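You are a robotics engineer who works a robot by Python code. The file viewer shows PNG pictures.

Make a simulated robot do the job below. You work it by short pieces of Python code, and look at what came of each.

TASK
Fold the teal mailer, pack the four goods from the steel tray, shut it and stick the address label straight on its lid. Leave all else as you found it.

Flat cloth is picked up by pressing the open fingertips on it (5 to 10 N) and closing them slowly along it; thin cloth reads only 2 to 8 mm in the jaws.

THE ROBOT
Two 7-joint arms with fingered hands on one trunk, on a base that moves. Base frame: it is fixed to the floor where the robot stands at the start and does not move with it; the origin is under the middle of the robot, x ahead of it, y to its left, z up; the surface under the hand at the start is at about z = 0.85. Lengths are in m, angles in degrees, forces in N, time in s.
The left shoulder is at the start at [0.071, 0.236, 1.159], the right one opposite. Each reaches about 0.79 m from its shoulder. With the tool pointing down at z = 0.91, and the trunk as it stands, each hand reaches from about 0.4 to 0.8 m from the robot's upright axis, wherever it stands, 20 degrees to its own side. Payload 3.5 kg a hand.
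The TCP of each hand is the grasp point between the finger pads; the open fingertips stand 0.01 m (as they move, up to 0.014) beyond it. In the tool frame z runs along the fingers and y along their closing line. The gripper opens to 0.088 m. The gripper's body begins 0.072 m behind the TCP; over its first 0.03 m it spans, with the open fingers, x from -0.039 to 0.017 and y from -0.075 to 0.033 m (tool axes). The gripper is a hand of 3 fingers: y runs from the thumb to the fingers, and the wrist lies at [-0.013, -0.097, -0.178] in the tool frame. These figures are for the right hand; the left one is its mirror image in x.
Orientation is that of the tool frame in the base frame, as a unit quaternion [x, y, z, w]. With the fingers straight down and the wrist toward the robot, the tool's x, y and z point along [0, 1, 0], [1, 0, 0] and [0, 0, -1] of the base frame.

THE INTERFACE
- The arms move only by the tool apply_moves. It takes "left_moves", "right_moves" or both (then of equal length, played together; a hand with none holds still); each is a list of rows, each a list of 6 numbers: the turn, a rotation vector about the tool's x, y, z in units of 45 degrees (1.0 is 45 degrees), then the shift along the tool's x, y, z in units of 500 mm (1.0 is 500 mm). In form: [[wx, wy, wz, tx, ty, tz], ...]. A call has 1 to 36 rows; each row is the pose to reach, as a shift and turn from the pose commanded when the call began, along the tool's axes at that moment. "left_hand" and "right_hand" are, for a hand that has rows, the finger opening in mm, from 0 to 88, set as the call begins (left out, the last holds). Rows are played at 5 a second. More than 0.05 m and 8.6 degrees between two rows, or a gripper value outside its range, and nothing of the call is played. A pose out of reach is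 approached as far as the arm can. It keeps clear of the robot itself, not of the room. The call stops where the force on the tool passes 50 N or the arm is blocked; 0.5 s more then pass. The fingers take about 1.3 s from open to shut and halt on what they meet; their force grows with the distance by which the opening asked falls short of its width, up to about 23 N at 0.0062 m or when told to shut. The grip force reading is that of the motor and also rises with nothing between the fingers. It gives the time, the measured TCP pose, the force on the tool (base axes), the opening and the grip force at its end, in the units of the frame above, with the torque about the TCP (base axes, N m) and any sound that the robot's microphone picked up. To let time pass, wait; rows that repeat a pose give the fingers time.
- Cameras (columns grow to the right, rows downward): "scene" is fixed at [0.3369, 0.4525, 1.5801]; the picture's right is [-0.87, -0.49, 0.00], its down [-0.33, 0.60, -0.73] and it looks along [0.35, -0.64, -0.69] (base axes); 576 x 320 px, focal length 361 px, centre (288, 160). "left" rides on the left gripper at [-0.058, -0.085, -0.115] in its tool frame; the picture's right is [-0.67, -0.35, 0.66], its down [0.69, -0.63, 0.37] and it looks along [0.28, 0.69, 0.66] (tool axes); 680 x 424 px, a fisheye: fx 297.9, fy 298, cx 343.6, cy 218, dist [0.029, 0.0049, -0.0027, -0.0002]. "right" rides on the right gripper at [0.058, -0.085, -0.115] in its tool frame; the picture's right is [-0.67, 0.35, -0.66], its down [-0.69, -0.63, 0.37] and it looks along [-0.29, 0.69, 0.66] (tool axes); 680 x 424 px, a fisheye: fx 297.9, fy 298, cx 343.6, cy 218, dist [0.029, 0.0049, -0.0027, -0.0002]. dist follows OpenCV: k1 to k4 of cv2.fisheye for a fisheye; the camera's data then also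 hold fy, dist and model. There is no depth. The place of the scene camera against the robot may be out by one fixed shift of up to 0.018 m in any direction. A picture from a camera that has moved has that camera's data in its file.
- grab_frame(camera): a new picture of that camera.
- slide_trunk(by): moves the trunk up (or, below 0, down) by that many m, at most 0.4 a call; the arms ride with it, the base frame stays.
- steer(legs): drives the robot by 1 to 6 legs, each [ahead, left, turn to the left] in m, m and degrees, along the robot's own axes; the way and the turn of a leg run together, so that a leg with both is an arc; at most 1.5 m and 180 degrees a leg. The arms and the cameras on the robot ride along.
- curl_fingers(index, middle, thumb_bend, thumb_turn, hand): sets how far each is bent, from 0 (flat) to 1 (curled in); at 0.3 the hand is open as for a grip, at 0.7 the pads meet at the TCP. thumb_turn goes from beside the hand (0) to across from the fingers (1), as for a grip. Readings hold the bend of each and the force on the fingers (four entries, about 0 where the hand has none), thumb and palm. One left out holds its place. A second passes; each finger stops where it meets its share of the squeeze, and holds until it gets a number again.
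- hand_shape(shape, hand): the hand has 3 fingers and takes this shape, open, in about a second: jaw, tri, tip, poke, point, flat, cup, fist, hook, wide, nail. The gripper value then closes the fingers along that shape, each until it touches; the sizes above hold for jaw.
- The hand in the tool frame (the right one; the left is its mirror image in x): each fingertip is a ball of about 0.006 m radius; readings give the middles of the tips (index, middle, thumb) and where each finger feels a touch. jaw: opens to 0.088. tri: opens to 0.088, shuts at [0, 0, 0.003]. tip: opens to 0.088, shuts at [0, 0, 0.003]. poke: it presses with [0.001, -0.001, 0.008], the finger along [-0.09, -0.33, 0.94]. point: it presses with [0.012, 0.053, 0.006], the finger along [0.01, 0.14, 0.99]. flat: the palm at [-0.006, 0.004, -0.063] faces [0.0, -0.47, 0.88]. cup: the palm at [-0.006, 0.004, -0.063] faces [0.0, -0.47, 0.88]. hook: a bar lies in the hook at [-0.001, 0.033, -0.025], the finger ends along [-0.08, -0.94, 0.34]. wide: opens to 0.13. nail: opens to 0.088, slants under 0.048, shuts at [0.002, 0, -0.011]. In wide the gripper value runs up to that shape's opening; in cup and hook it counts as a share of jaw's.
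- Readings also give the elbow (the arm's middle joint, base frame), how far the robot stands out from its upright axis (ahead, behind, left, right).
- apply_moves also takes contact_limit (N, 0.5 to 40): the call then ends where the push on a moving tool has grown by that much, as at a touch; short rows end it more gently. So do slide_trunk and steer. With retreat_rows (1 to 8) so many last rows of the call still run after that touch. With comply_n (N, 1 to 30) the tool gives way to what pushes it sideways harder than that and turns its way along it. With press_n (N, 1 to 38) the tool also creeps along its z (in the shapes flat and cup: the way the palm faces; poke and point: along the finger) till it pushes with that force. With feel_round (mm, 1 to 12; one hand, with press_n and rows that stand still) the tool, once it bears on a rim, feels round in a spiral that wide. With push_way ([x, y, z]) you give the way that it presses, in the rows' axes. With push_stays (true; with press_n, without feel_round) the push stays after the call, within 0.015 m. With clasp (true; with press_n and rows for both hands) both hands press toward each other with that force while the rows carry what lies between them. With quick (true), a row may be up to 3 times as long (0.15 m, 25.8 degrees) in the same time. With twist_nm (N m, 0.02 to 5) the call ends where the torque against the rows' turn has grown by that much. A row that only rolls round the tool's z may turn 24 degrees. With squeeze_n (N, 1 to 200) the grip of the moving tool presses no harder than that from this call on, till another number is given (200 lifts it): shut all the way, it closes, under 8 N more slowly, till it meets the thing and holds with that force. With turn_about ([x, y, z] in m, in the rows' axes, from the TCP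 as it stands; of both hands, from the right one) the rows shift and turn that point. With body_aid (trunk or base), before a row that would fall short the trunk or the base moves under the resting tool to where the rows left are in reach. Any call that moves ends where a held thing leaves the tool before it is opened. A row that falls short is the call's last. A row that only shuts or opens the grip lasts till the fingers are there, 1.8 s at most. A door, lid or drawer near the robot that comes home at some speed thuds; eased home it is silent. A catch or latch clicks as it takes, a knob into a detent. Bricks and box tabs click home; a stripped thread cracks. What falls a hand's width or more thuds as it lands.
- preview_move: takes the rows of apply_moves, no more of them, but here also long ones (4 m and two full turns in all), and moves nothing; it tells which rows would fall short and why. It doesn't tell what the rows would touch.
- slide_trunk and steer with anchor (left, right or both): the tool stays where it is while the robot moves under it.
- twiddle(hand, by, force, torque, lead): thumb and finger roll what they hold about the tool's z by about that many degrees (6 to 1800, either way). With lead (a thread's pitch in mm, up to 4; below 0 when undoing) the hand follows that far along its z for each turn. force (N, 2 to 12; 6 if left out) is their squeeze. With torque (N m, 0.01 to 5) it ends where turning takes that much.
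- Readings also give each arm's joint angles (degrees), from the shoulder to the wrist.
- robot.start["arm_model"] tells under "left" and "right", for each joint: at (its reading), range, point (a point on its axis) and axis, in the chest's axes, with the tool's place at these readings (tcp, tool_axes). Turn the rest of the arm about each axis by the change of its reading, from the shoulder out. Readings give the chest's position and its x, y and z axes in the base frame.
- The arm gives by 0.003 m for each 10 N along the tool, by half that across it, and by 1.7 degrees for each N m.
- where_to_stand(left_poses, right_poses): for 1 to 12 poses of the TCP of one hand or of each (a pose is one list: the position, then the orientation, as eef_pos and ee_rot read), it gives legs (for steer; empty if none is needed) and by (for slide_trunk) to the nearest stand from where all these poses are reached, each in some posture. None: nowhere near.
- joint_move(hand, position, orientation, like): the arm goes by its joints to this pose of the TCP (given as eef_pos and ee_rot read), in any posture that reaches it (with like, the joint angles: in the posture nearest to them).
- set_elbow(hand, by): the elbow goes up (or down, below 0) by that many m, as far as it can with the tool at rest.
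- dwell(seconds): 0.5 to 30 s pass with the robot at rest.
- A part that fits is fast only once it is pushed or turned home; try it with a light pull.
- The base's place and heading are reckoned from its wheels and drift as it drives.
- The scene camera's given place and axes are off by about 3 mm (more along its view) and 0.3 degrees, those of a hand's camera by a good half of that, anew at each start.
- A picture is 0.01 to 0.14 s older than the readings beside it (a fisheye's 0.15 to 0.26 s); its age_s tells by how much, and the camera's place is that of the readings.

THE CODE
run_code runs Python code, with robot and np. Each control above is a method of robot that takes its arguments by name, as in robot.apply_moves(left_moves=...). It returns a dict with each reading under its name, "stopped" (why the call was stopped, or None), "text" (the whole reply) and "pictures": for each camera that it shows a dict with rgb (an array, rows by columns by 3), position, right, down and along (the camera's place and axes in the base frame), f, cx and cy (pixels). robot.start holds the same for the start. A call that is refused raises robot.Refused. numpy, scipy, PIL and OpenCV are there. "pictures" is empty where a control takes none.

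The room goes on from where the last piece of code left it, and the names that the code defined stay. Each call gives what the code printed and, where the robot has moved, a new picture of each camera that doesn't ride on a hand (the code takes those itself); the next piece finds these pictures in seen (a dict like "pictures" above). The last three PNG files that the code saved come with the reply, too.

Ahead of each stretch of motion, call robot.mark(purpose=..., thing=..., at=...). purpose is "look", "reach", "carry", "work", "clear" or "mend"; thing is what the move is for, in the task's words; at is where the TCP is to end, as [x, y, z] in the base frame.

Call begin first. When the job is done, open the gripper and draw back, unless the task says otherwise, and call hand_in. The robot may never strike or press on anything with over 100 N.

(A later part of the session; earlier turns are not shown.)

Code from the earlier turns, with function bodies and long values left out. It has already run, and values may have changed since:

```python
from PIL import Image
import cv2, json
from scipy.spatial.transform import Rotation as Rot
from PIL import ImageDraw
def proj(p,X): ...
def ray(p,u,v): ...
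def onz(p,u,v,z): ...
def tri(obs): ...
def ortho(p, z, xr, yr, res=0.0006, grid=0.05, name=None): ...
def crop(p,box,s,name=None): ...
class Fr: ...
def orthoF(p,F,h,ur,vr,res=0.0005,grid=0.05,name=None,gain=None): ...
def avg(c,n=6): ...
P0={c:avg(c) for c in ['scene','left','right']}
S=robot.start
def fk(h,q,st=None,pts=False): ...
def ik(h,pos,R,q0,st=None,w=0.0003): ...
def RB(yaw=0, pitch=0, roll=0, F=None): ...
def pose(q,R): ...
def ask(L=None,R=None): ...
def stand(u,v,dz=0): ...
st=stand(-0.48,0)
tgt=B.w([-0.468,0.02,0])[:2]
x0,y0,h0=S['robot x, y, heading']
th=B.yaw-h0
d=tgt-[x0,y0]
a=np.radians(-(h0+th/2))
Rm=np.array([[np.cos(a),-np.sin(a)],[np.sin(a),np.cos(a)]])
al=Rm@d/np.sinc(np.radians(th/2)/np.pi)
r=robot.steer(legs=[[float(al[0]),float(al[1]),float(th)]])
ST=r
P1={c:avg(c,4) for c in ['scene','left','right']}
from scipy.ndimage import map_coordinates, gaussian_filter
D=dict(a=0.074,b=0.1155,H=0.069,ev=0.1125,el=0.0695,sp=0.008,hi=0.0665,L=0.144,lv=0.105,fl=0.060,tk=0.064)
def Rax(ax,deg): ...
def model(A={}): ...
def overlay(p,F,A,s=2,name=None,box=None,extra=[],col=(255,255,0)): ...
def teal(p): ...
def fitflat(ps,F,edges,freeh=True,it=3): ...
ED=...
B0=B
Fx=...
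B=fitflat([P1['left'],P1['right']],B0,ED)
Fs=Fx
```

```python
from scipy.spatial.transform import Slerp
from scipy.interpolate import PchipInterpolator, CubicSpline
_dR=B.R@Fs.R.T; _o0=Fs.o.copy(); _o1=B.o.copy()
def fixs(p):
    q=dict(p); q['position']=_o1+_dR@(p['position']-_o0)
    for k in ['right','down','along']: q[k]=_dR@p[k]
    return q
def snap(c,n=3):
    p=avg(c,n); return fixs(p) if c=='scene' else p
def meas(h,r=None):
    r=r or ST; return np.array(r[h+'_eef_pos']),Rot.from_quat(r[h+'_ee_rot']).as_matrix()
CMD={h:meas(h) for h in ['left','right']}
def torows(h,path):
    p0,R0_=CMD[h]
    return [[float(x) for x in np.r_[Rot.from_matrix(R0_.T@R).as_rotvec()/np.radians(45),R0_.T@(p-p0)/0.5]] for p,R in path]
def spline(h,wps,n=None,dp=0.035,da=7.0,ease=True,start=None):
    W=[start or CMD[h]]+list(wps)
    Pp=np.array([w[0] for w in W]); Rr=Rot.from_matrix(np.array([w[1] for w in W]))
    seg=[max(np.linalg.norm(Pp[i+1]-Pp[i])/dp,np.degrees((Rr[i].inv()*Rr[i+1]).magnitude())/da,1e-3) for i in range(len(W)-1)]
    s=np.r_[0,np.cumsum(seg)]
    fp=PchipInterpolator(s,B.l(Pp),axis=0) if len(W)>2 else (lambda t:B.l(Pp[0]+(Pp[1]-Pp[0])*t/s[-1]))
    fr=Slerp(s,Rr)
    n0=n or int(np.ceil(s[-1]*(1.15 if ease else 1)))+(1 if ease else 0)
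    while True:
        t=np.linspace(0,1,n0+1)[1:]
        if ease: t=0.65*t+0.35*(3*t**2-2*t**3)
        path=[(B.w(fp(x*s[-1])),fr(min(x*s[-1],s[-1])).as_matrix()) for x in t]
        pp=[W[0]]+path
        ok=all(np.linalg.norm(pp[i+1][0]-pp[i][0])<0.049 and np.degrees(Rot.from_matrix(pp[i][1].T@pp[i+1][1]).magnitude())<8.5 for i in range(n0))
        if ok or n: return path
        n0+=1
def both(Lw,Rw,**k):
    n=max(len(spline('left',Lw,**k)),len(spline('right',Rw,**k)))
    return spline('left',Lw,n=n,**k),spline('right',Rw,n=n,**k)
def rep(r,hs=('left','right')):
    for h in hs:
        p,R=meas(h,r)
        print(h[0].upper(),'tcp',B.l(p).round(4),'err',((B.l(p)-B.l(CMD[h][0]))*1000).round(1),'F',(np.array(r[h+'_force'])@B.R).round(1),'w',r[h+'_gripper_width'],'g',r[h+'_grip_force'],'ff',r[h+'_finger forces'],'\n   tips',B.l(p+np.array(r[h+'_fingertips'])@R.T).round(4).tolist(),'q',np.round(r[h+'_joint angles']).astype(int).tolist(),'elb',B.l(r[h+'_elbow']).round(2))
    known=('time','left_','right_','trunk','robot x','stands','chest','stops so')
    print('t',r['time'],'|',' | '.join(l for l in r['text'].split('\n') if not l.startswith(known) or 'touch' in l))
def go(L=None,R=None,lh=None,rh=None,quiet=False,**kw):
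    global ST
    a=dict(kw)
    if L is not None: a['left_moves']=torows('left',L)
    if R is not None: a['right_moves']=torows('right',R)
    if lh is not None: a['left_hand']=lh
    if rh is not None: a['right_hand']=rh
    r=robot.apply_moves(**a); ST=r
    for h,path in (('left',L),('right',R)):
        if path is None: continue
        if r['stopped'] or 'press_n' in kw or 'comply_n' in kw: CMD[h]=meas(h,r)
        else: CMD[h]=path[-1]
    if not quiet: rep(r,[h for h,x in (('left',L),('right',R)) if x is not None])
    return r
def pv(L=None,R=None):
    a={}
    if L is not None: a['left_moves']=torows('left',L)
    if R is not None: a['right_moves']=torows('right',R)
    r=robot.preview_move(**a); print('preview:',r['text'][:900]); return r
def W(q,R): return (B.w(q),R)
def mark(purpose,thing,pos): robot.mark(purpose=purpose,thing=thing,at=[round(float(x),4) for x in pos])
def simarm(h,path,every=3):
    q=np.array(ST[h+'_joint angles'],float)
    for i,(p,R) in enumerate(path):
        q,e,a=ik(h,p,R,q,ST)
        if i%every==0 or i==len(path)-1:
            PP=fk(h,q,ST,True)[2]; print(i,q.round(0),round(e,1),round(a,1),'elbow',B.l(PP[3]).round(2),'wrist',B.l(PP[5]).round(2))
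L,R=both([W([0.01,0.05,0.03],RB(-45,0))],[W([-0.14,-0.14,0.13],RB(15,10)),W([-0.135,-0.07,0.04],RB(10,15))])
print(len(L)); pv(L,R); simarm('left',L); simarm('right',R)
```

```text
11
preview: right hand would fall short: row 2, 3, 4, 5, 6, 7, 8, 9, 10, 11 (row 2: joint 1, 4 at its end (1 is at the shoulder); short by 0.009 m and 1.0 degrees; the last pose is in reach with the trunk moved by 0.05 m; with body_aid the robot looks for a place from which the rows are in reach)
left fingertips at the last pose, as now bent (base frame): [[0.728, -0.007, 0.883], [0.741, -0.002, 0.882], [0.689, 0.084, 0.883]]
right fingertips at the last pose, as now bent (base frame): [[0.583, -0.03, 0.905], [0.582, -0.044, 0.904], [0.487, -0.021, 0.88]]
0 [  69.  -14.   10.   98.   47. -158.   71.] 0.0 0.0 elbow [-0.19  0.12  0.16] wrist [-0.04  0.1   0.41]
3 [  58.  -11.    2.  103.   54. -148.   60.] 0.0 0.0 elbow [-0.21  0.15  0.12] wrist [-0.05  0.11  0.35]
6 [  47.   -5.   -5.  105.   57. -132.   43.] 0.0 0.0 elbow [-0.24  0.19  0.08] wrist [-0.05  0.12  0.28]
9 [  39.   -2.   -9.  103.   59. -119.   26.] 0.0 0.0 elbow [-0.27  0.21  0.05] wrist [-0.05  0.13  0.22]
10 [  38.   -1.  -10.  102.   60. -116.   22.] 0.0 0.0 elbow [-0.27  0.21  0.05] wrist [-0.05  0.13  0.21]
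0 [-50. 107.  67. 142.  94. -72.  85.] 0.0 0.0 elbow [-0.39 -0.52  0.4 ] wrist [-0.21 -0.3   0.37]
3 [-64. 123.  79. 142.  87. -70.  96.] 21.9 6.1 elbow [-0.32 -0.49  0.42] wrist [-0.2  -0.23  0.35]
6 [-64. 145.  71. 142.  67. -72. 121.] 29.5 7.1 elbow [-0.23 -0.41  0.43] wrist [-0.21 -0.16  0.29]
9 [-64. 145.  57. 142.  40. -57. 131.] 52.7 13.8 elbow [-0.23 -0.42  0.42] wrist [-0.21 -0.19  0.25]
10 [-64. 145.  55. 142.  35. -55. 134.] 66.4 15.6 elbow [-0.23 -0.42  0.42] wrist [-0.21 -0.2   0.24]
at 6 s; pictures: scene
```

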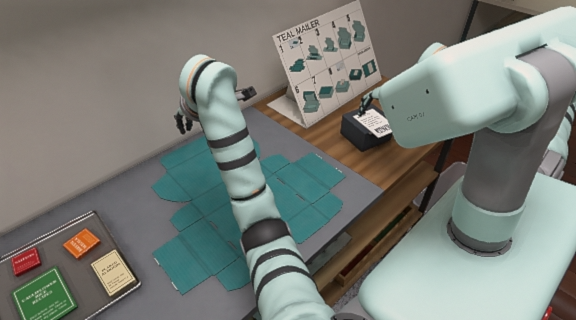

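```python
print(B.l(CMD['right'][0]),B.l(CMD['left'][0]))
L,R=both([W([0.01,0.05,0.03],RB(-50,0))],[W([-0.09,-0.15,0.11],RB(25,5)),W([-0.125,-0.04,0.04],RB(25,15))])
print(len(L)); pv(L,R); simarm('right',R,2)
```

```text
[-0.10851185 -0.29802452  0.19268398] [0.06223981 0.08579467 0.24378398]
12
preview: right hand would fall short: row 9, 10, 11, 12 (row 9: joint 1, 2 at its end (1 is at the shoulder); short by 0.027 m and 2.0 degrees; another posture of the arm reaches the last pose; with body_aid the robot looks for a place from which the rows are in reach)
left fingertips at the last pose, as now bent (base frame): [[0.724, -0.009, 0.883], [0.738, -0.005, 0.882], [0.693, 0.085, 0.883]]
right fingertips at the last pose, as now bent (base frame): [[0.601, 0.008, 0.905], [0.603, -0.006, 0.904], [0.506, -0.008, 0.88]]
0 [  4. 103.  16. 142.  97. -78.  82.] 0.0 0.0 elbow [-0.38 -0.53  0.37] wrist [-0.2  -0.3   0.36]
2 [-16. 125.  23. 142.  79. -49.  88.] 0.0 0.0 elbow [-0.35 -0.48  0.46] wrist [-0.19 -0.27  0.34]
4 [-33. 136.  35. 141.  60. -42. 103.] 0.0 0.0 elbow [-0.3  -0.44  0.48] wrist [-0.19 -0.24  0.31]
6 [-50. 145.  48. 139.  46. -47. 116.] 0.0 0.0 elbow [-0.25 -0.41  0.46] wrist [-0.19 -0.2   0.27]
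8 [-64. 145.  58. 140.  36. -53. 122.] 24.6 4.1 elbow [-0.23 -0.42  0.42] wrist [-0.2  -0.19  0.25]
10 [-64. 145.  55. 142.  26. -49. 127.] 59.7 9.5 elbow [-0.23 -0.42  0.42] wrist [-0.21 -0.2   0.24]
11 [-64. 145.  54. 142.  23. -47. 128.] 73.7 11.9 elbow [-0.23 -0.42  0.42] wrist [-0.21 -0.2   0.24]
at 6 s; pictures: scene
```

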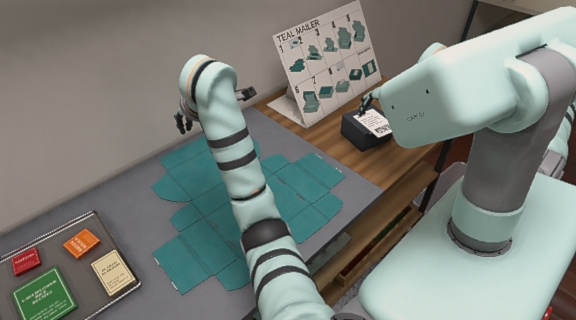

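```python
def ontool(p,h,u,v,x0,st=None):
    t,R=meas(h,st); o=R.T@(p['position']-t); d=R.T@ray(p,u,v); s=(x0-o[0])/d[0]; return (o+s*d).round(4),round(s,3)
for nm,u,v,x0 in [('thumbtip',281,359,0),('nail',275,371,0),('IP',308,342,0),('MCP',362,318,0),('mid',400,280,0),('CMC',455,245,0),('idxtip',353,207,0.005),('DIP',375,194,0.007),('PIP',392,190,0.008),('MCP',428,180,0.01),('palm',520,240,0.005)]:
    print(nm,ontool(P1['right'],'right',u,v,x0))
ps=fixs(P1['scene']); ps0=fixs(P0['scene'])
def handpts(h,st=None):
    t,R=meas(h,st); sx=1 if h=='right' else -1
    q=np.array([[0.058,-0.085,-0.115],[-0.013,-0.097,-0.178],[0,0,0]])*[sx,1,1]
    q=np.r_[q,(st or ST)[h+'_fingertips']]
    return t+q@R.T
overlay(P0['scene'],B,None,8,'a.png',box=(400,20,560,150),extra=handpts('right',S)+(Fs.o-B0.o)*[1,1,0])
for nm,u,v in [('idx tip',411.5,118.5),('DIP',413,108),('PIP',417,102),('MCP',429,93),('palm',450,90),('flange',470,82),('th tip',454.5,129),('th MCP',452.5,112),('th base',452,102),('wrist',505,62)]:
    pp=dict(P0['scene']); pp['position']=pp['position']+(B0.o-Fs.o)*[1,1,0]
    print(nm,ontool(pp,'right',u,v,-0.013 if nm in('flange','wrist') else 0.003,S))
```

```text
thumbtip (array([ 0.    , -0.0502,  0.0053]), np.float64(0.138))
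nail (array([-0.    , -0.0565,  0.005 ]), np.float64(0.136))
IP (array([ 0.    , -0.0419, -0.0098]), np.float64(0.128))
MCP (array([ 0.    , -0.0339, -0.0381]), np.float64(0.109))
mid (array([ 0.    , -0.0199, -0.0513]), np.float64(0.108))
CMC (array([ 0.    , -0.0117, -0.0731]), np.float64(0.103))
idxtip (array([0.005 , 0.0537, 0.0043]), np.float64(0.191))
DIP (array([ 0.007 ,  0.0489, -0.0188]), np.float64(0.173))
PIP (array([ 0.008 ,  0.0389, -0.0357]), np.float64(0.156))
MCP (array([ 0.01  ,  0.0238, -0.0627]), np.float64(0.13))
palm (array([ 0.005 , -0.026 , -0.0976]), np.float64(0.082))
idx tip (array([ 0.003 ,  0.0509, -0.0009]), np.float64(0.939))
DIP (array([ 0.003 ,  0.0543, -0.0309]), np.float64(0.923))
PIP (array([ 0.003 ,  0.0493, -0.0497]), np.float64(0.913))
MCP (array([ 0.003 ,  0.0296, -0.0806]), np.float64(0.895))
palm (array([ 0.003 , -0.0107, -0.101 ]), np.float64(0.883))
flange (array([-0.013 , -0.043 , -0.1221]), np.float64(0.887))
th tip (array([ 0.003 , -0.0489, -0.0067]), np.float64(0.933))
th MCP (array([ 0.003 , -0.0316, -0.0492]), np.float64(0.909))
th base (array([ 0.003 , -0.0231, -0.0736]), np.float64(0.896))
wrist (array([-0.013 , -0.0899, -0.1814]), np.float64(0.863))
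at 6 s; pictures: a.png
```

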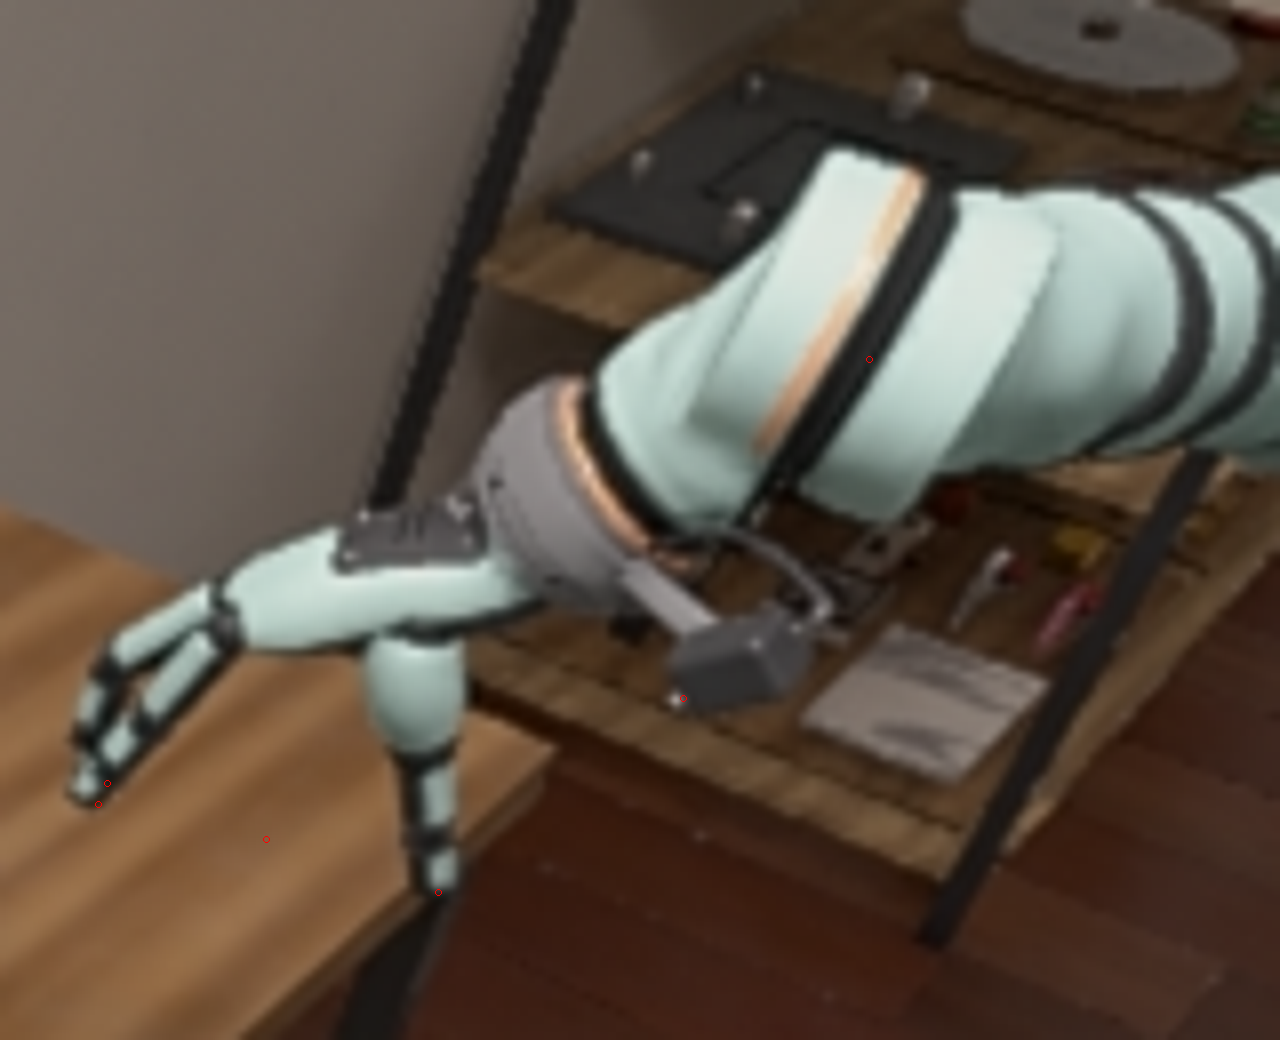

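```python
def caps(h,tips=None,w=0.088):
    sx=1 if h=='right' else -1
    if tips is None:
        y=w/2+0.006; tips=np.array([[0.005*sx,y,0.003],[-0.009*sx,y,0.003],[0,-y,0.002]])
    tips=np.array(tips,float); m=np.array([sx,1,1.])
    C=[]
    for k,mcp in enumerate([np.array([0.010,0.024,-0.070])*m,np.array([-0.012,0.026,-0.072])*m]):
        t=tips[k]; d=t-mcp; Ln=np.linalg.norm(d); n=np.cross(d,[1,0,0]); n=n/np.linalg.norm(n)
        if n@[0,1,0.3]<0: n=-n
        bow=0.75*np.sqrt(max(0.082**2-Ln**2,1e-5))/2
        p1=mcp+d*0.42+n*bow; p2=mcp+d*0.75+n*bow*0.75
        C+=[(f'f{k}a',mcp,p1,0.009),(f'f{k}b',p1,p2,0.008),(f'f{k}tip',p2,t,0.0062)]
    cmc=np.array([0,-0.018,-0.078]); t=tips[2]; d=t-cmc; Ln=np.linalg.norm(d); n=np.cross([1,0,0],d); n/=np.linalg.norm(n)
    if n[1]>0: n=-n
    bow=0.6*np.sqrt(max(0.086**2-Ln**2,1e-6))/2
    p1=cmc+d*0.45+n*bow; p2=cmc+d*0.8+n*bow*0.8
    C+=[('tha',cmc,cmc+(p1-cmc)*0.8,0.014),('thb',p1,p2,0.009),('thtip',p2,t,0.0062)]
    for nm,a,b,r in [('palm',(-0.003,0.012,-0.080),(-0.010,-0.035,-0.108),0.02),('flange',(-0.013,-0.052,-0.122),(-0.013,-0.07,-0.14),0.042),('wrist',(-0.013,-0.097,-0.178),(-0.013,-0.1,-0.18),0.062),('cam',(0.061,-0.092,-0.122),(0.065,-0.1,-0.13),0.023)]:
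        C.append((nm,np.array(a)*m,np.array(b)*m,r))
    return C
def spheres(h,pose_,tips=None,w=0.088,F=None):
    F=F or B; out=[]
    for nm,a,b,r in caps(h,tips,w):
        for f in np.linspace(0,1,5): out.append((nm,F.l(pose_[0]+pose_[1]@(a+(b-a)*f)),r))
    return out
def polydist(P,poly):
    n=np.cross(poly[1]-poly[0],poly[2]-poly[1]); n/=np.linalg.norm(n)
    e1=poly[1]-poly[0]; e1/=np.linalg.norm(e1); e2=np.cross(n,e1)
    q=np.c_[(poly-poly[0])@e1,(poly-poly[0])@e2].astype(np.float32)*1000
    x=np.c_[(P-poly[0])@e1,(P-poly[0])@e2]*1000; z=(P-poly[0])@n
    d=np.array([max(-cv2.pointPolygonTest(q,(float(a),float(b)),True),0) for a,b in x])/1000
    return np.hypot(d,z)
def clear(h,pose_,A,tips=None,w=0.088,skip=(),lim=0.012,F=None):
    sp=spheres(h,pose_,tips,w,F); P=np.array([s[1] for s in sp]); r=np.array([s[2] for s in sp]); res={}
    for k,poly in model(A).items():
        if k.startswith('slot') or k in skip: continue
        d=polydist(P,poly)-r
        for i in np.where(d<lim)[0]:
            key=(k,sp[i][0]); res[key]=min(res.get(key,1),d[i])
    return {f'{a}/{b}':round(v*1000) for (a,b),v in res.items()}
def hh(Lp,Rp,wl=0.03,wr=0.04,tl=None,tr=None):
    a=spheres('left',Lp,tl,wl); b=spheres('right',Rp,tr,wr)
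    return min((round((np.linalg.norm(x[1]-y[1])-x[2]-y[2])*1000),x[0],y[0]) for x in a for y in b)
for u,v,yaw,pit,rol in [(0,0.05,-50,0,0),(-0.01,0.05,-30,10,0),(-0.01,0.06,-45,15,0),(-0.01,0.06,-45,15,-10),(-0.01,0.06,-45,15,10),(-0.015,0.06,-20,10,0),(-0.01,0.06,-20,15,0)]:
    ps_=W([u,v,0.009],RB(yaw,pit,rol))
    print(u,v,yaw,pit,rol,'z',(B.R.T@ps_[1][:,2]).round(2))
    for A in [{'front':120},{'front':90,'back':105},{'front':90,'back':115}]:
        print('   ',A,clear('left',ps_,A,w=0.015,skip=('base',)))
```

```text
0 0.05 -50 0 0 z [ 0.  0. -1.]
    {'front': 120} {'front/tha': 10}
    {'front': 90, 'back': 105} {}
    {'front': 90, 'back': 115} {'back/f1a': 9, 'lid/f1a': 0, 'lid/palm': 0, 'lid/flange': -9, 'lid/wrist': -16, 'tuck/flange': 8, 'tuck/wrist': -14, 'flL/flange': -8, 'flL/wrist': -19}
-0.01 0.05 -30 10 0 z [ 0.15 -0.09 -0.98]
    {'front': 120} {'front/tha': -12, 'front/thb': 0}
    {'front': 90, 'back': 105} {'front/flange': 10}
    {'front': 90, 'back': 115} {'front/flange': 10}
-0.01 0.06 -45 15 0 z [ 0.18 -0.18 -0.97]
    {'front': 120} {'front/tha': -9, 'front/thb': 4}
    {'front': 90, 'back': 105} {'front/flange': 7, 'feL/flange': 8}
    {'front': 90, 'back': 115} {'front/flange': 7, 'feL/flange': 8}
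-0.01 0.06 -45 15 -10 z [ 0.06 -0.3  -0.95]
    {'front': 120} {'front/tha': -3, 'front/thb': 8, 'feL/tha': 10, 'feL/flange': 11}
    {'front': 90, 'back': 105} {'feL/flange': 12}
    {'front': 90, 'back': 115} {'feL/flange': 12}
-0.01 0.06 -45 15 10 z [ 0.3  -0.06 -0.95]
    {'front': 120} {'front/tha': -13, 'front/thb': 0}
    {'front': 90, 'back': 105} {'front/flange': 3, 'feL/flange': 5}
    {'front': 90, 'back': 115} {'front/flange': 3, 'feL/flange': 5}
-0.015 0.06 -20 10 0 z [ 0.16 -0.06 -0.98]
    {'front': 120} {'front/tha': -13, 'front/thb': -7}
    {'front': 90, 'back': 105} {'front/flange': 9}
    {'front': 90, 'back': 115} {'front/flange': 9}
-0.01 0.06 -20 15 0 z [ 0.24 -0.09 -0.97]
    {'front': 120} {'front/tha': -13, 'front/thb': -3}
    {'front': 90, 'back': 105} {'front/flange': 3, 'feL/flange': 7}
    {'front': 90, 'back': 115} {'front/flange': 3, 'feL/flange': 7}
at 6 s; pictures: none, as the robot has not moved
```

```python
Lh=W([0.012,0.06,0.016],RB(-45,0))
mark('reach','teal mailer (hold its floor down)',Lh[0])
r=go(L=spline('left',[Lh]),lh=20)
mark('work','teal mailer (hold its floor down)',B.w([0.012,0.06,0.009]))
r=go(L=[Lh]*4,press_n=8,push_stays=True)
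print(r['text'])
```

```text
L tcp [0.0112 0.0589 0.0174] err [-0.8 -1.1  1.4] F [0.2 0.3 0. ] w 0.021 g 0.1 ff [0.0, 0.0, 0.0, 0.0, 0.0, 0.0] 
   tips [[0.0191, 0.044, 0.0145], [0.0294, 0.0545, 0.0133], [-0.0001, 0.0704, 0.0156]] q [41, 16, -23, 103, 67, -103, 28] elb [-0.25  0.29  0.06]
t 9.4 | left joints allow a turn about the tool's z of: [260.0, -70.0]
L tcp [0.0118 0.0604 0.0109] err [0. 0. 0.] F [ 2.  -0.2  8.1] w 0.0213 g 0.0 ff [2.3, 3.2, 0.0, 0.1, 2.3, 0.0] 
   tips [[0.0198, 0.0455, 0.0081], [0.0294, 0.0555, 0.0089], [0.0006, 0.0719, 0.009]] q [40, 16, -23, 102, 66, -101, 27] elb [-0.26  0.3   0.06]
t 10.5 | left_touch: [[-0.0079, 0.0168, 0.01], [0.0057, 0.0157, 0.0108], [-0.0026, -0.0184, 0.0099]] | left joints allow a turn about the tool's z of: [260.0, -70.0]
time: 10.5
left_eef_pos: [0.7162, 0.0468, 0.8641]
left_ee_rot: [0.974, 0.226, 0.003, 0.002]
left_force: [1.8, -0.8, 8.1]
left_mean force: [0.58, -0.17, 1.81]
left_still pressing with: 8
left_ft_torque: [-0.07, -0.04, 0.0]
left_gripper_width: 0.0213
left_grip_force: 0.0
left_shape: jaw
left_bend: [0.61, 0.61, 0.6, 1.0]
left_finger forces: [2.3, 3.2, 0.0, 0.1, 2.3, 0.0]
left_fingertips: [[-0.0049, 0.0162, 0.0028], [0.009, 0.0159, 0.0021], [0.0001, -0.0161, 0.0018]]
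left_touch: [[-0.0079, 0.0168, 0.01], [0.0057, 0.0157, 0.0108], [-0.0026, -0.0184, 0.0099]]
left_joint angles: [39.9, 15.8, -23.1, 101.8, 65.7, -101.0, 26.9]
left_elbow: [0.5366, 0.3552, 0.915]
right_eef_pos: [0.4876, -0.2536, 1.045]
right_ee_rot: [0.8, 0.6, 0.001, -0.001]
right_force: [-0.3, 0.1, 0.1]
right_mean force: [0.25, 0.11, -0.11]
right_ft_torque: [-0.02, 0.01, -0.01]
right_gripper_width: 0.0876
right_grip_force: 0.1
right_shape: jaw
right_bend: [0.3, 0.3, 0.3, 0.97]
right_finger forces: [0.1, 0.0, 0.0, 0.1, 0.0, 0.1]
right_fingertips: [[0.0051, 0.049, 0.0017], [-0.0089, 0.0495, 0.0031], [0.0, -0.0503, 0.001]]
right_joint angles: [8.7, 89.9, 19.4, 142.4, 105.0, -97.3, 85.3]
right_elbow: [0.1598, -0.3984, 1.1548]
left joints allow a turn about the tool's z of: [260.0, -70.0]
trunk travel left (down, up): [-0.23, 0.225]
robot x, y, heading: [0.2197, 0.1506, -16.2]
stands out: [0.549, 0.265, 0.349, 0.607]
chest position: [0.2325, 0.1449, 1.1533]
chest axes: [[0.9516, -0.2761, -0.1354], [0.2788, 0.9603, 0.0013], [0.1297, -0.0389, 0.9908]]
stops so far: 1
at 10 s; pictures: scene
```

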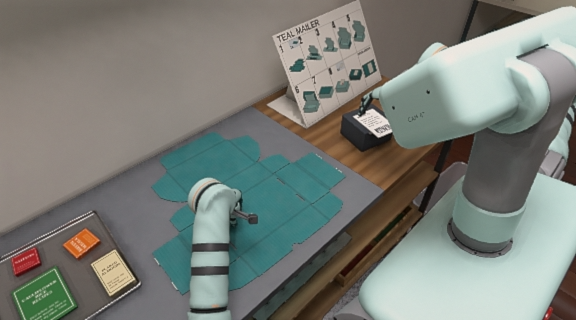

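```python
Rh=W([-0.135,-0.06,0.075],RB(20,10))
for q0 in ([20,45,-30,130,60,-110,60],[30,30,-45,130,40,-110,70],[10,60,-20,130,70,-100,60]):
    q,e,a=ik('right',Rh[0],Rh[1],np.array(q0,float),ST); PP=fk('right',q,ST,True)[2]; print(q.round(0),round(e,1),B.l(PP[3]).round(2),B.l(PP[5]).round(2))
print(hh(CMD['left'],W([-0.05,-0.06,0.075],RB(20,10)),0.02,0.04))
```

```text
[   5.  -21.  -25.  142.   21. -124.   31.] 14.3 [-0.42 -0.12  0.02] [-0.23 -0.1   0.23]
[   5.  -21.  -25.  142.   21. -124.   31.] 14.3 [-0.42 -0.12  0.02] [-0.23 -0.1   0.23]
[   5.  -21.  -25.  142.   21. -124.   31.] 14.3 [-0.42 -0.12  0.02] [-0.23 -0.1   0.23]
(74, 'f0a', 'f0b')
at 10 s; pictures: none, as the robot has not moved
```

```python
def bestq(h,pose_,n=12,seed=0):
    rng=np.random.default_rng(seed); out=[]
    for i in range(n):
        q0=np.array([rng.uniform(0,60),rng.uniform(0,80),rng.uniform(-70,20),120,rng.uniform(0,110),-100,rng.uniform(0,100)])
        q,e,a=ik(h,pose_[0],pose_[1],q0,ST)
        if e<0.5: PP=fk(h,q,ST,True)[2]; out.append((B.l(PP[3])[2],q,B.l(PP[3]),B.l(PP[5])))
    out.sort(key=lambda x:x[0]); return out
for q_,R_ in [([-0.13,-0.03,0.045],RB(20,10)),([-0.128,-0.025,0.012],RB(20,15)),([-0.10,-0.025,0.05],RB(20,8))]:
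    print(q_)
    for o in bestq('right',W(q_,R_),8): print('  ',o[1].round(0),o[2].round(2),o[3].round(2))
```

```text
[-0.13, -0.03, 0.045]
   [  12.    3.  -36.  140.   29. -121.   58.] [-0.38 -0.23 -0.  ] [-0.24 -0.09  0.2 ]
   [  13.    4.  -36.  140.   30. -121.   60.] [-0.38 -0.24 -0.  ] [-0.24 -0.09  0.2 ]
   [  18.   10.  -39.  140.   34. -123.   69.] [-0.35 -0.26  0.  ] [-0.24 -0.09  0.2 ]
   [  23.   17.  -43.  141.   40. -125.   80.] [-0.32 -0.29  0.02] [-0.24 -0.09  0.2 ]
   [  26.   20.  -45.  141.   42. -126.   85.] [-0.3  -0.3   0.03] [-0.24 -0.09  0.2 ]
   [  27.   21.  -45.  141.   42. -126.   86.] [-0.3  -0.31  0.03] [-0.24 -0.09  0.2 ]
   [  33.   27.  -50.  141.   47. -126.   96.] [-0.27 -0.33  0.05] [-0.24 -0.09  0.2 ]
   [  37.   30.  -53.  141.   49. -125.  101.] [-0.25 -0.34  0.07] [-0.24 -0.09  0.2 ]
[-0.128, -0.025, 0.012]
   [   9.   11.  -42.  137.   17. -101.   58.] [-0.4  -0.28 -0.  ] [-0.25 -0.08  0.16]
   [  11.   13.  -43.  137.   17. -102.   60.] [-0.39 -0.28 -0.  ] [-0.25 -0.08  0.16]
   [  11.   13.  -43.  137.   18. -102.   61.] [-0.39 -0.28 -0.  ] [-0.25 -0.08  0.16]
   [  21.   24.  -50.  138.   24. -107.   79.] [-0.33 -0.33  0.02] [-0.25 -0.08  0.16]
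   [  25.   27.  -53.  138.   25. -108.   84.] [-0.31 -0.34  0.03] [-0.25 -0.08  0.16]
   [  28.   29.  -55.  138.   27. -109.   88.] [-0.3  -0.34  0.04] [-0.25 -0.08  0.16]
   [  29.   30.  -56.  138.   27. -109.   89.] [-0.29 -0.35  0.05] [-0.25 -0.08  0.16]
   [  31.   31.  -58.  138.   28. -110.   93.] [-0.28 -0.35  0.06] [-0.25 -0.08  0.16]
[-0.1, -0.025, 0.05]
   [  17.   -2.  -30.  134.   32. -123.   55.] [-0.36 -0.2   0.  ] [-0.21 -0.08  0.21]
   [  21.    4.  -32.  135.   38. -125.   64.] [-0.34 -0.23  0.01] [-0.21 -0.08  0.21]
   [  24.    9.  -35.  135.   41. -126.   71.] [-0.32 -0.25  0.01] [-0.21 -0.08  0.21]
   [  29.   17.  -39.  135.   47. -126.   82.] [-0.28 -0.29  0.03] [-0.21 -0.08  0.21]
   [  36.   25.  -45.  135.   51. -125.   91.] [-0.25 -0.32  0.06] [-0.21 -0.08  0.21]
   [  38.   27.  -46.  136.   52. -124.   94.] [-0.24 -0.32  0.07] [-0.21 -0.08  0.21]
   [  41.   30.  -50.  136.   54. -123.   98.] [-0.23 -0.33  0.08] [-0.21 -0.08  0.21]
   [  42.   31.  -50.  136.   54. -122.   99.] [-0.23 -0.34  0.09] [-0.21 -0.08  0.21]
at 10 s; pictures: none, as the robot has not moved
```

```python
Rh=W([-0.13,-0.035,0.05],RB(20,8))
qg,e,a=ik('right',Rh[0],Rh[1],np.array([30,24,-47,140,45,-126,90.]),ST); print(qg.round(0),e)
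q0=np.array(ST['right_joint angles'])
for f in np.linspace(0,1,9):
    p,R_,PP=fk('right',q0+(qg-q0)*f,ST,True); print(round(f,2),B.l(p).round(3),B.l(PP[3]).round(2),B.l(PP[5]).round(2),(B.R.T@R_[:,2]).round(2),hh(CMD['left'],(p,R_),0.02,0.088))
```

```text
[  30.   22.  -44.  141.   50. -130.   91.] 3.668450201004668e-05
0.0 [-0.112 -0.294  0.195] [-0.37 -0.54  0.3 ] [-0.21 -0.31  0.37] [ 0.  0. -1.] (336, 'cam', 'cam')
0.12 [-0.103 -0.296  0.16 ] [-0.37 -0.53  0.26] [-0.2  -0.31  0.34] [-0.01  0.01 -1.  ] (320, 'cam', 'cam')
0.25 [-0.097 -0.286  0.125] [-0.36 -0.52  0.21] [-0.19 -0.3   0.3 ] [-0.02  0.02 -1.  ] (298, 'cam', 'cam')
0.38 [-0.094 -0.263  0.092] [-0.34 -0.5   0.17] [-0.18 -0.28  0.27] [-0.03  0.02 -1.  ] (269, 'cam', 'cam')
0.5 [-0.093 -0.23   0.066] [-0.33 -0.47  0.13] [-0.18 -0.25  0.25] [-0.03  0.02 -1.  ] (236, 'cam', 'cam')
0.62 [-0.096 -0.188  0.047] [-0.32 -0.44  0.1 ] [-0.19 -0.22  0.23] [-0.02  0.02 -1.  ] (200, 'cam', 'cam')
0.75 [-0.102 -0.139  0.037] [-0.3  -0.4   0.07] [-0.2  -0.18  0.21] [ 0.01  0.02 -1.  ] (159, 'f0a', 'f0b')
0.88 [-0.113 -0.088  0.038] [-0.29 -0.36  0.05] [-0.21 -0.13  0.21] [ 0.06  0.03 -1.  ] (121, 'f0a', 'f0b')
1.0 [-0.13  -0.035  0.05 ] [-0.28 -0.31  0.04] [-0.24 -0.09  0.21] [ 0.13  0.05 -0.99] (71, 'cam', 'f0a')
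at 10 s; pictures: none, as the robot has not moved
```

```python
def jm(h,pose_,like=None):
    global ST
    kw=dict(hand=h,position=[float(x) for x in pose_[0]],orientation=[float(x) for x in Rot.from_matrix(pose_[1]).as_quat()])
    if like is not None: kw['like']=[float(x) for x in like]
    r=robot.joint_move(**kw); ST=r; CMD[h]=meas(h,r) if r['stopped'] else pose_; rep(r,[h]); return r
def shape(h,s):
    global ST
    r=robot.hand_shape(shape=s,hand=h); ST=r; print(s,r[h+'_fingertips'],r[h+'_bend'],r[h+'_gripper_width']); return r
mark('reach','teal mailer (front wall)',Rh[0])
shape('right','nail')
r=jm('right',Rh,qg)
PL=snap('left'); PR=snap('right')
overlay(PL,B,{},2,'a.png'); overlay(PR,B,{},2,'b.png')
print(r['left_force'])
```

```text
nail [[-0.0001, 0.048, 0.0025], [-0.0073, -0.003, -0.0362], [0.0, -0.0503, 0.001]] [0.31, 0.91, 0.3, 0.97] 0.0862
R tcp [-0.13   -0.0345  0.0494] err [ 0.   0.5 -0.6] F [-0.6 -0.4  0.1] w 0.0862 g 0.0 ff [0.0, 0.0, 0.1, 0.0, 0.0, 0.0] 
   tips [[-0.0849, -0.0183, 0.0535], [-0.1353, -0.0449, 0.0887], [-0.1767, -0.0514, 0.0414]] q [32, 24, -47, 142, 52, -132, 96] elb [-0.27 -0.32  0.05]
t 14.2 | left_touch: [[-0.0079, 0.0111, 0.0081], [0.0069, 0.0107, 0.0089], [-0.0022, -0.0111, 0.008]]
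[0.0, -0.3, 6.3]
at 14 s; pictures: scene, a.png, b.png
```

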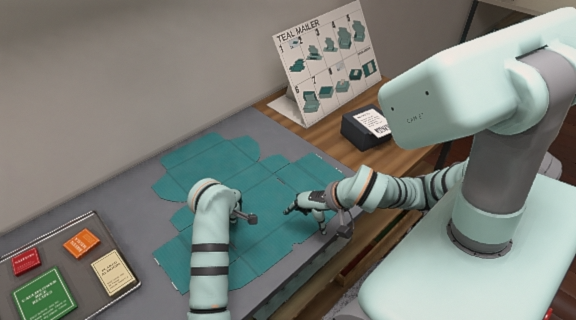

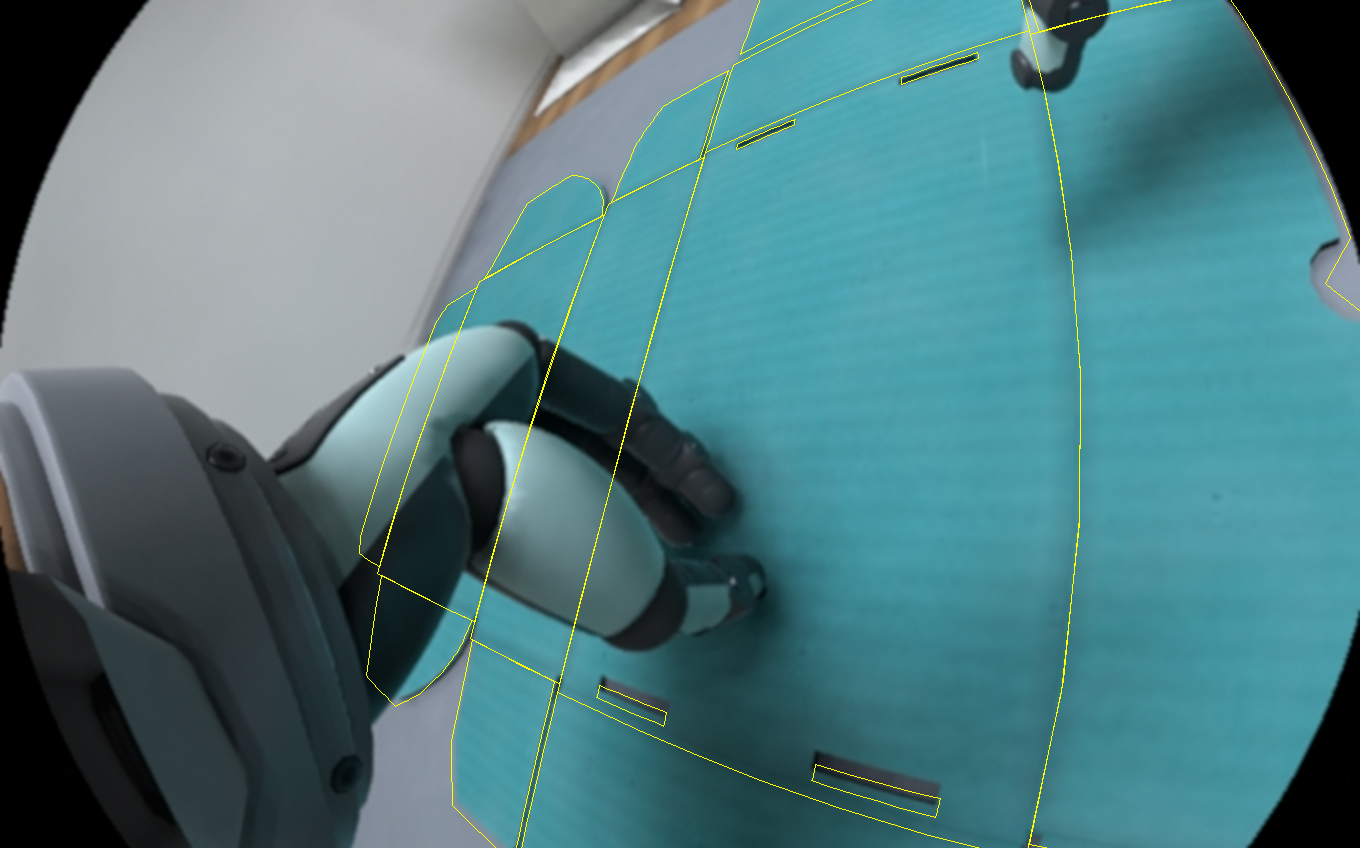

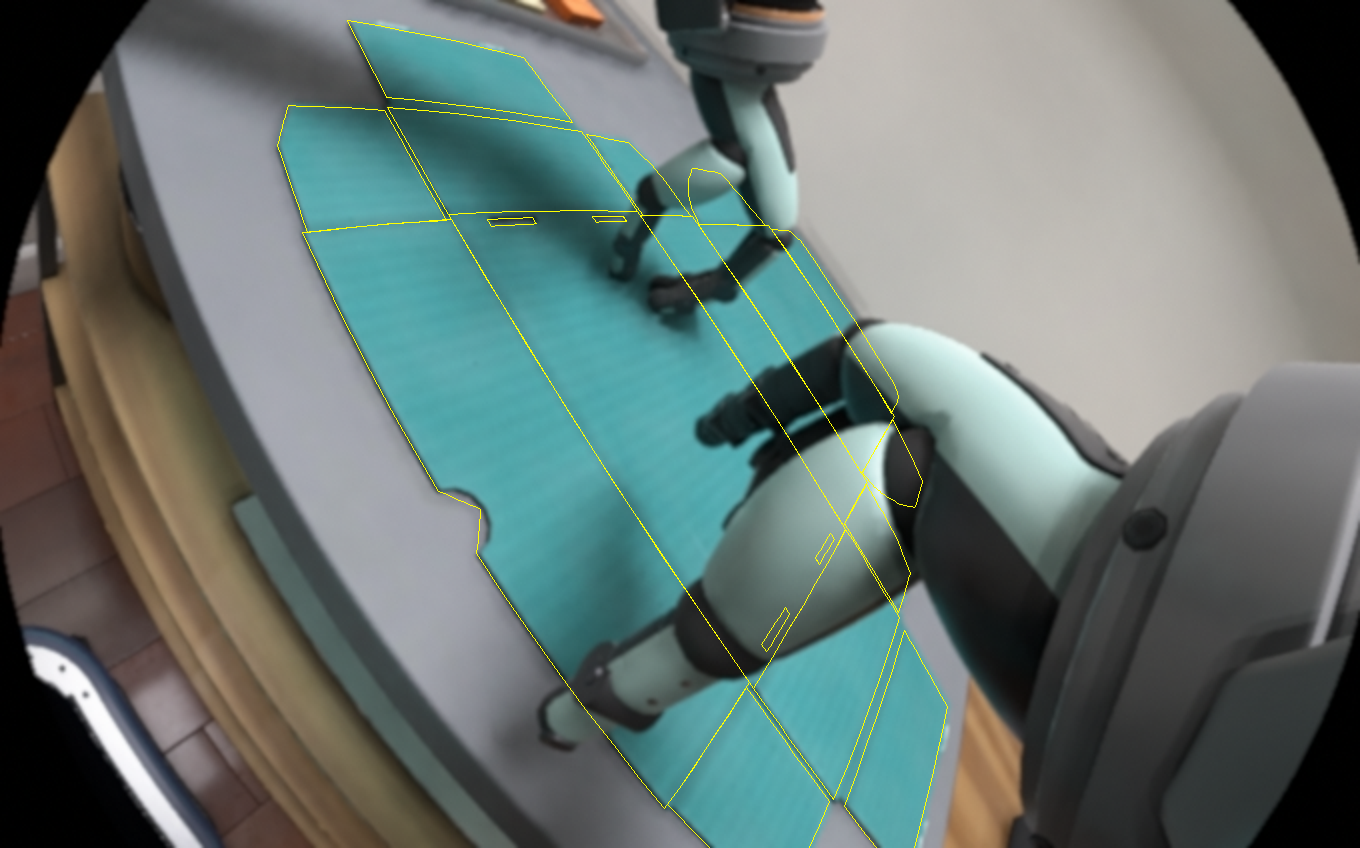

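```python
Rw=RB(20,14)
def at(h,q,R,off):  # TCP pose that puts tool point off at box point q
    return (B.w(q)-R@np.array(off,float),R)
tg=at('right',[-0.156,-0.036,0.013],Rw,[0,-0.024,0])
path=spline('right',[tg],dp=0.012)
pv(R=path)
mark('reach','teal mailer (front wall)',tg[0])
r=go(R=path,rh=36)
print(r['right_fingertips'],r['right_bend'])
PL=snap('left'); PR=snap('right'); PS=snap('scene')
crop(PR,(220,180,440,380),5,'a.png'); crop(PS,(270,160,370,260),9,'b.png'); crop(PL,(480,0,680,200),5,'c.png')
```

```text
preview: every row is in reach
right fingertips at the last pose, as now bent (base frame): [[0.597, 0.011, 0.882], [0.537, 0.002, 0.91], [0.501, 0.009, 0.859]]
R tcp [-0.1352 -0.0302  0.0202] err [-1.1 -2.1  1.4] F [-0.6  0.1 -0.6] w 0.0353 g 0.0 ff [0.1, 0.0, 0.0, 0.0, 0.0, 0.1] 
   tips [[-0.1178, -0.0227, 0.0358], [-0.1445, -0.0408, 0.0585], [-0.1603, -0.039, 0.0263]] q [31, 30, -57, 140, 32, -115, 94] elb [-0.28 -0.35  0.05]
t 15.7 | left_touch: [[-0.0086, 0.0199, 0.0103], -, [-0.0029, -0.0213, 0.0103]] | right joints allow a turn about the tool's z of: [50.0, -360.0]
[[0.0011, 0.0221, -0.0106], [-0.0068, -0.0027, -0.0402], [0.0003, -0.0243, -0.0123]] [0.66, 0.93, 0.41, 1.0]
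at 16 s; pictures: scene, a.png, b.png, c.png
```

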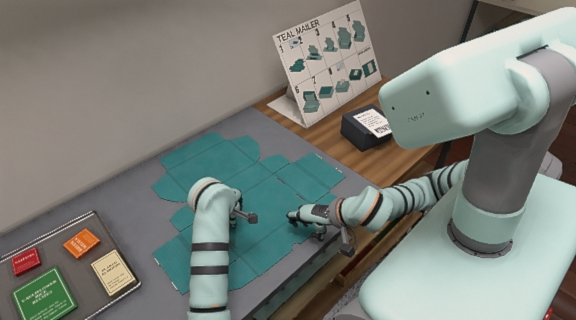

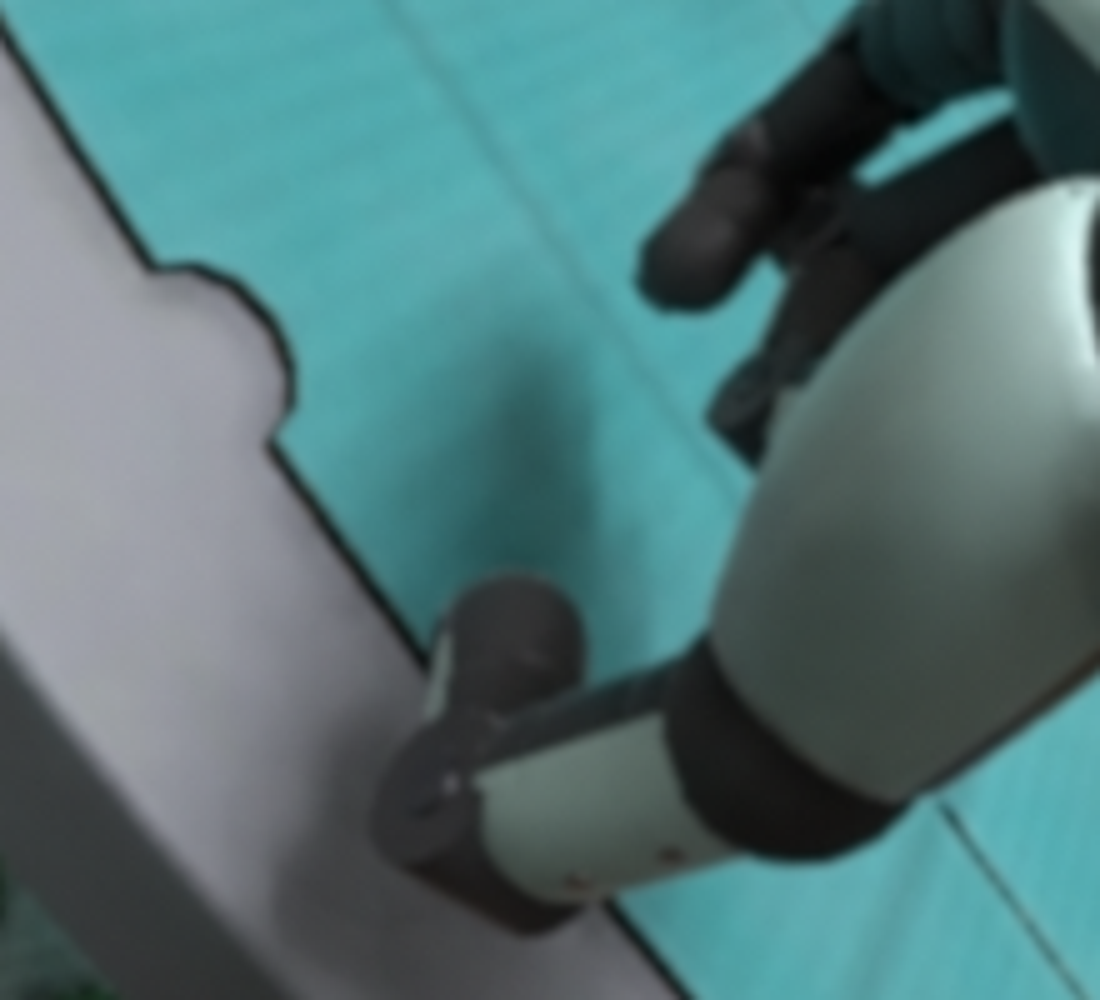

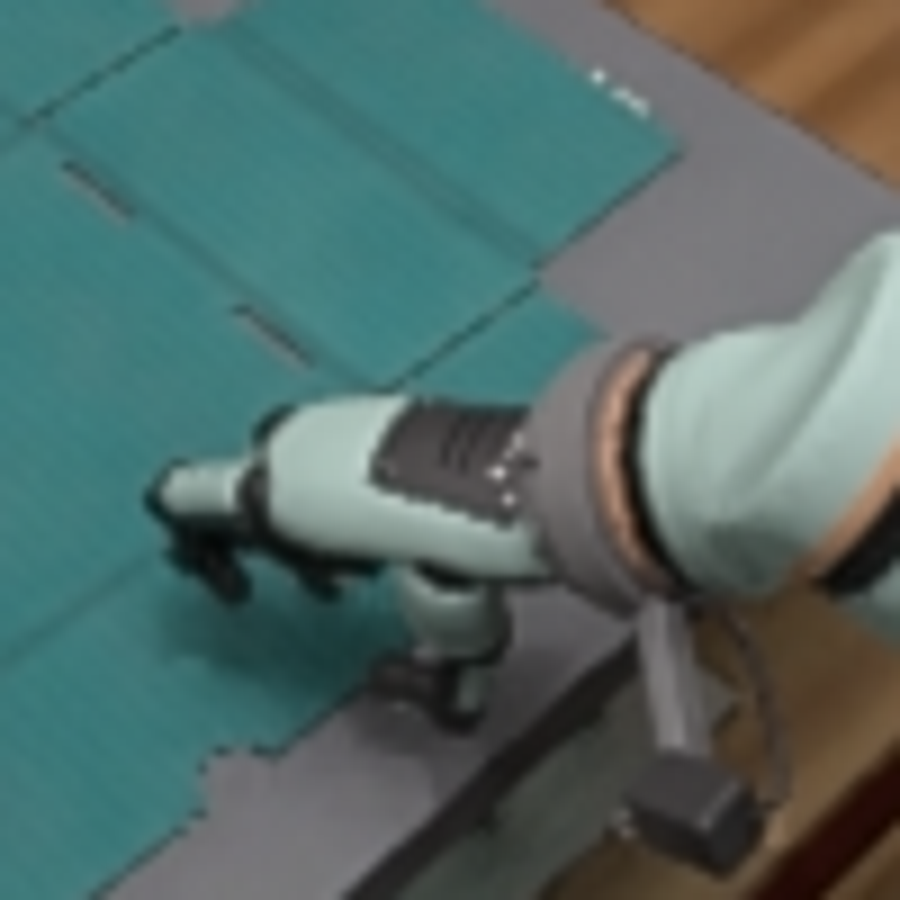

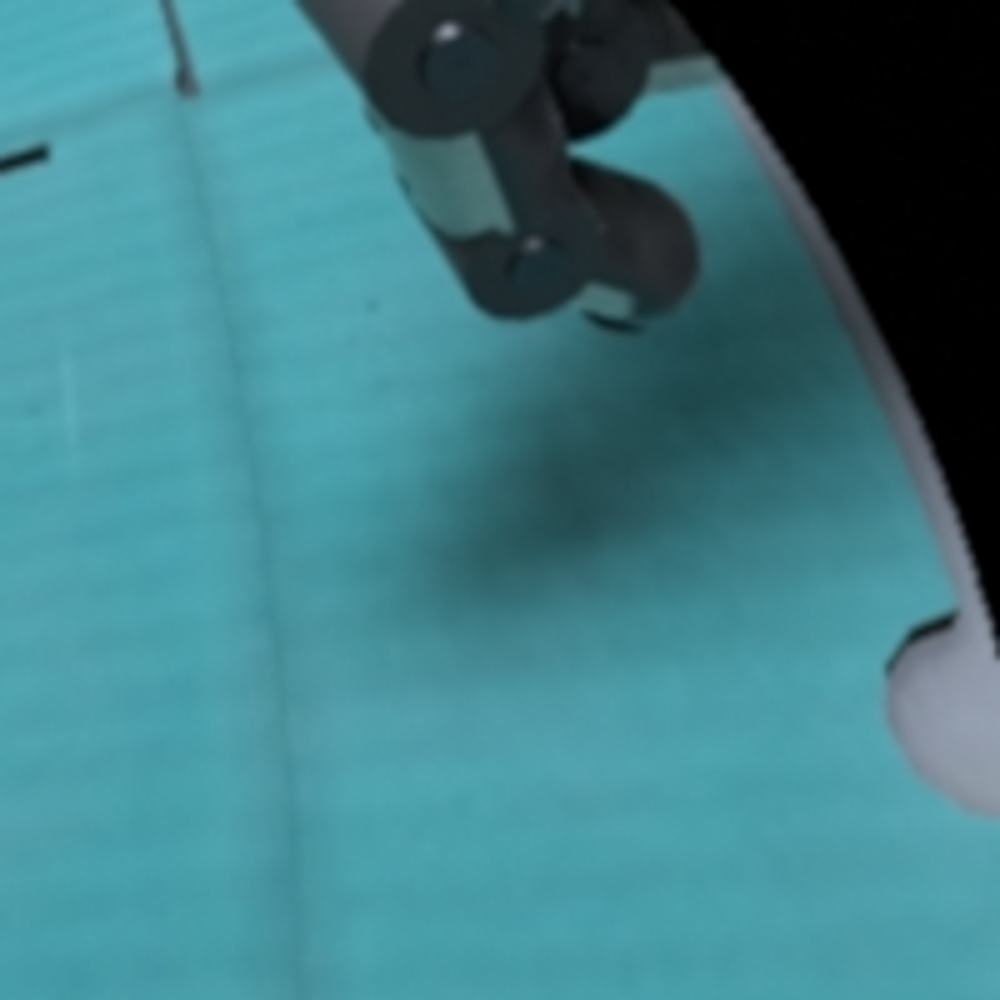

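```python
for nm,u,v,x0 in [('ball',220+515/5,180+640/5,0),('IP mid',220+470/5,180+820/5,0),('IP cap',220+445/5,180+795/5,0.007),('IP outer',220+400/5,180+865/5,0.003),('IP outer2',220+530/5,180+930/5,-0.006),('nailside',220+435/5,180+630/5,0.004)]:
    print(nm,ontool(PR,'right',u-0.5,v-0.5,x0))
for nm,u,v,x0 in [('idx ball',480+640/5,250/5,0.001),('DIP cap',480+535/5,265/5,0.008),('PIP cap',480+458/5,62/5,0.012),('nail tip',480+642/5,328/5,0.002),('nail root',480+585/5,315/5,0.002),('DIP bottom',480+510/5,319/5,0.002),('ball front',480+698/5,255/5,0.001),('ball low',480+660/5,315/5,0.001)]:
    print(nm,ontool(PL,'right',u-0.5,v-0.5,x0))
a=crop(PL,(570,20,640,80),14); a=Image.fromarray(np.clip(np.array(a).astype(float)*1.8,0,255).astype(np.uint8)); a.save('a.png')
a=crop(PR,(285,285,355,370),12); a=Image.fromarray(np.clip(np.array(a).astype(float)*2.2,0,255).astype(np.uint8)); a.save('b.png')
```

```text
ball (array([ 0.    , -0.0233, -0.0064]), np.float64(0.138))
IP mid (array([ 0.    , -0.043 , -0.0129]), np.float64(0.125))
IP cap (array([ 0.007 , -0.0455, -0.02  ]), np.float64(0.115))
IP outer (array([ 0.003 , -0.049 , -0.0111]), np.float64(0.123))
IP outer2 (array([-0.006 , -0.0499, -0.0182]), np.float64(0.121))
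nailside (array([ 0.004 , -0.0237,  0.0012]), np.float64(0.142))
idx ball (array([ 0.001 ,  0.0271, -0.0107]), np.float64(0.136))
DIP cap (array([ 0.008 ,  0.0429, -0.0172]), np.float64(0.12))
PIP cap (array([ 0.012 ,  0.0525, -0.0366]), np.float64(0.103))
nail tip (array([ 0.002 ,  0.0266, -0.0038]), np.float64(0.14))
nail root (array([ 0.002 ,  0.0328, -0.0064]), np.float64(0.135))
DIP bottom (array([ 0.002 ,  0.0403, -0.0078]), np.float64(0.131))
ball front (array([ 0.001 ,  0.0208, -0.009 ]), np.float64(0.141))
ball low (array([ 0.001 ,  0.024 , -0.0038]), np.float64(0.142))
at 16 s; pictures: a.png, b.png
```

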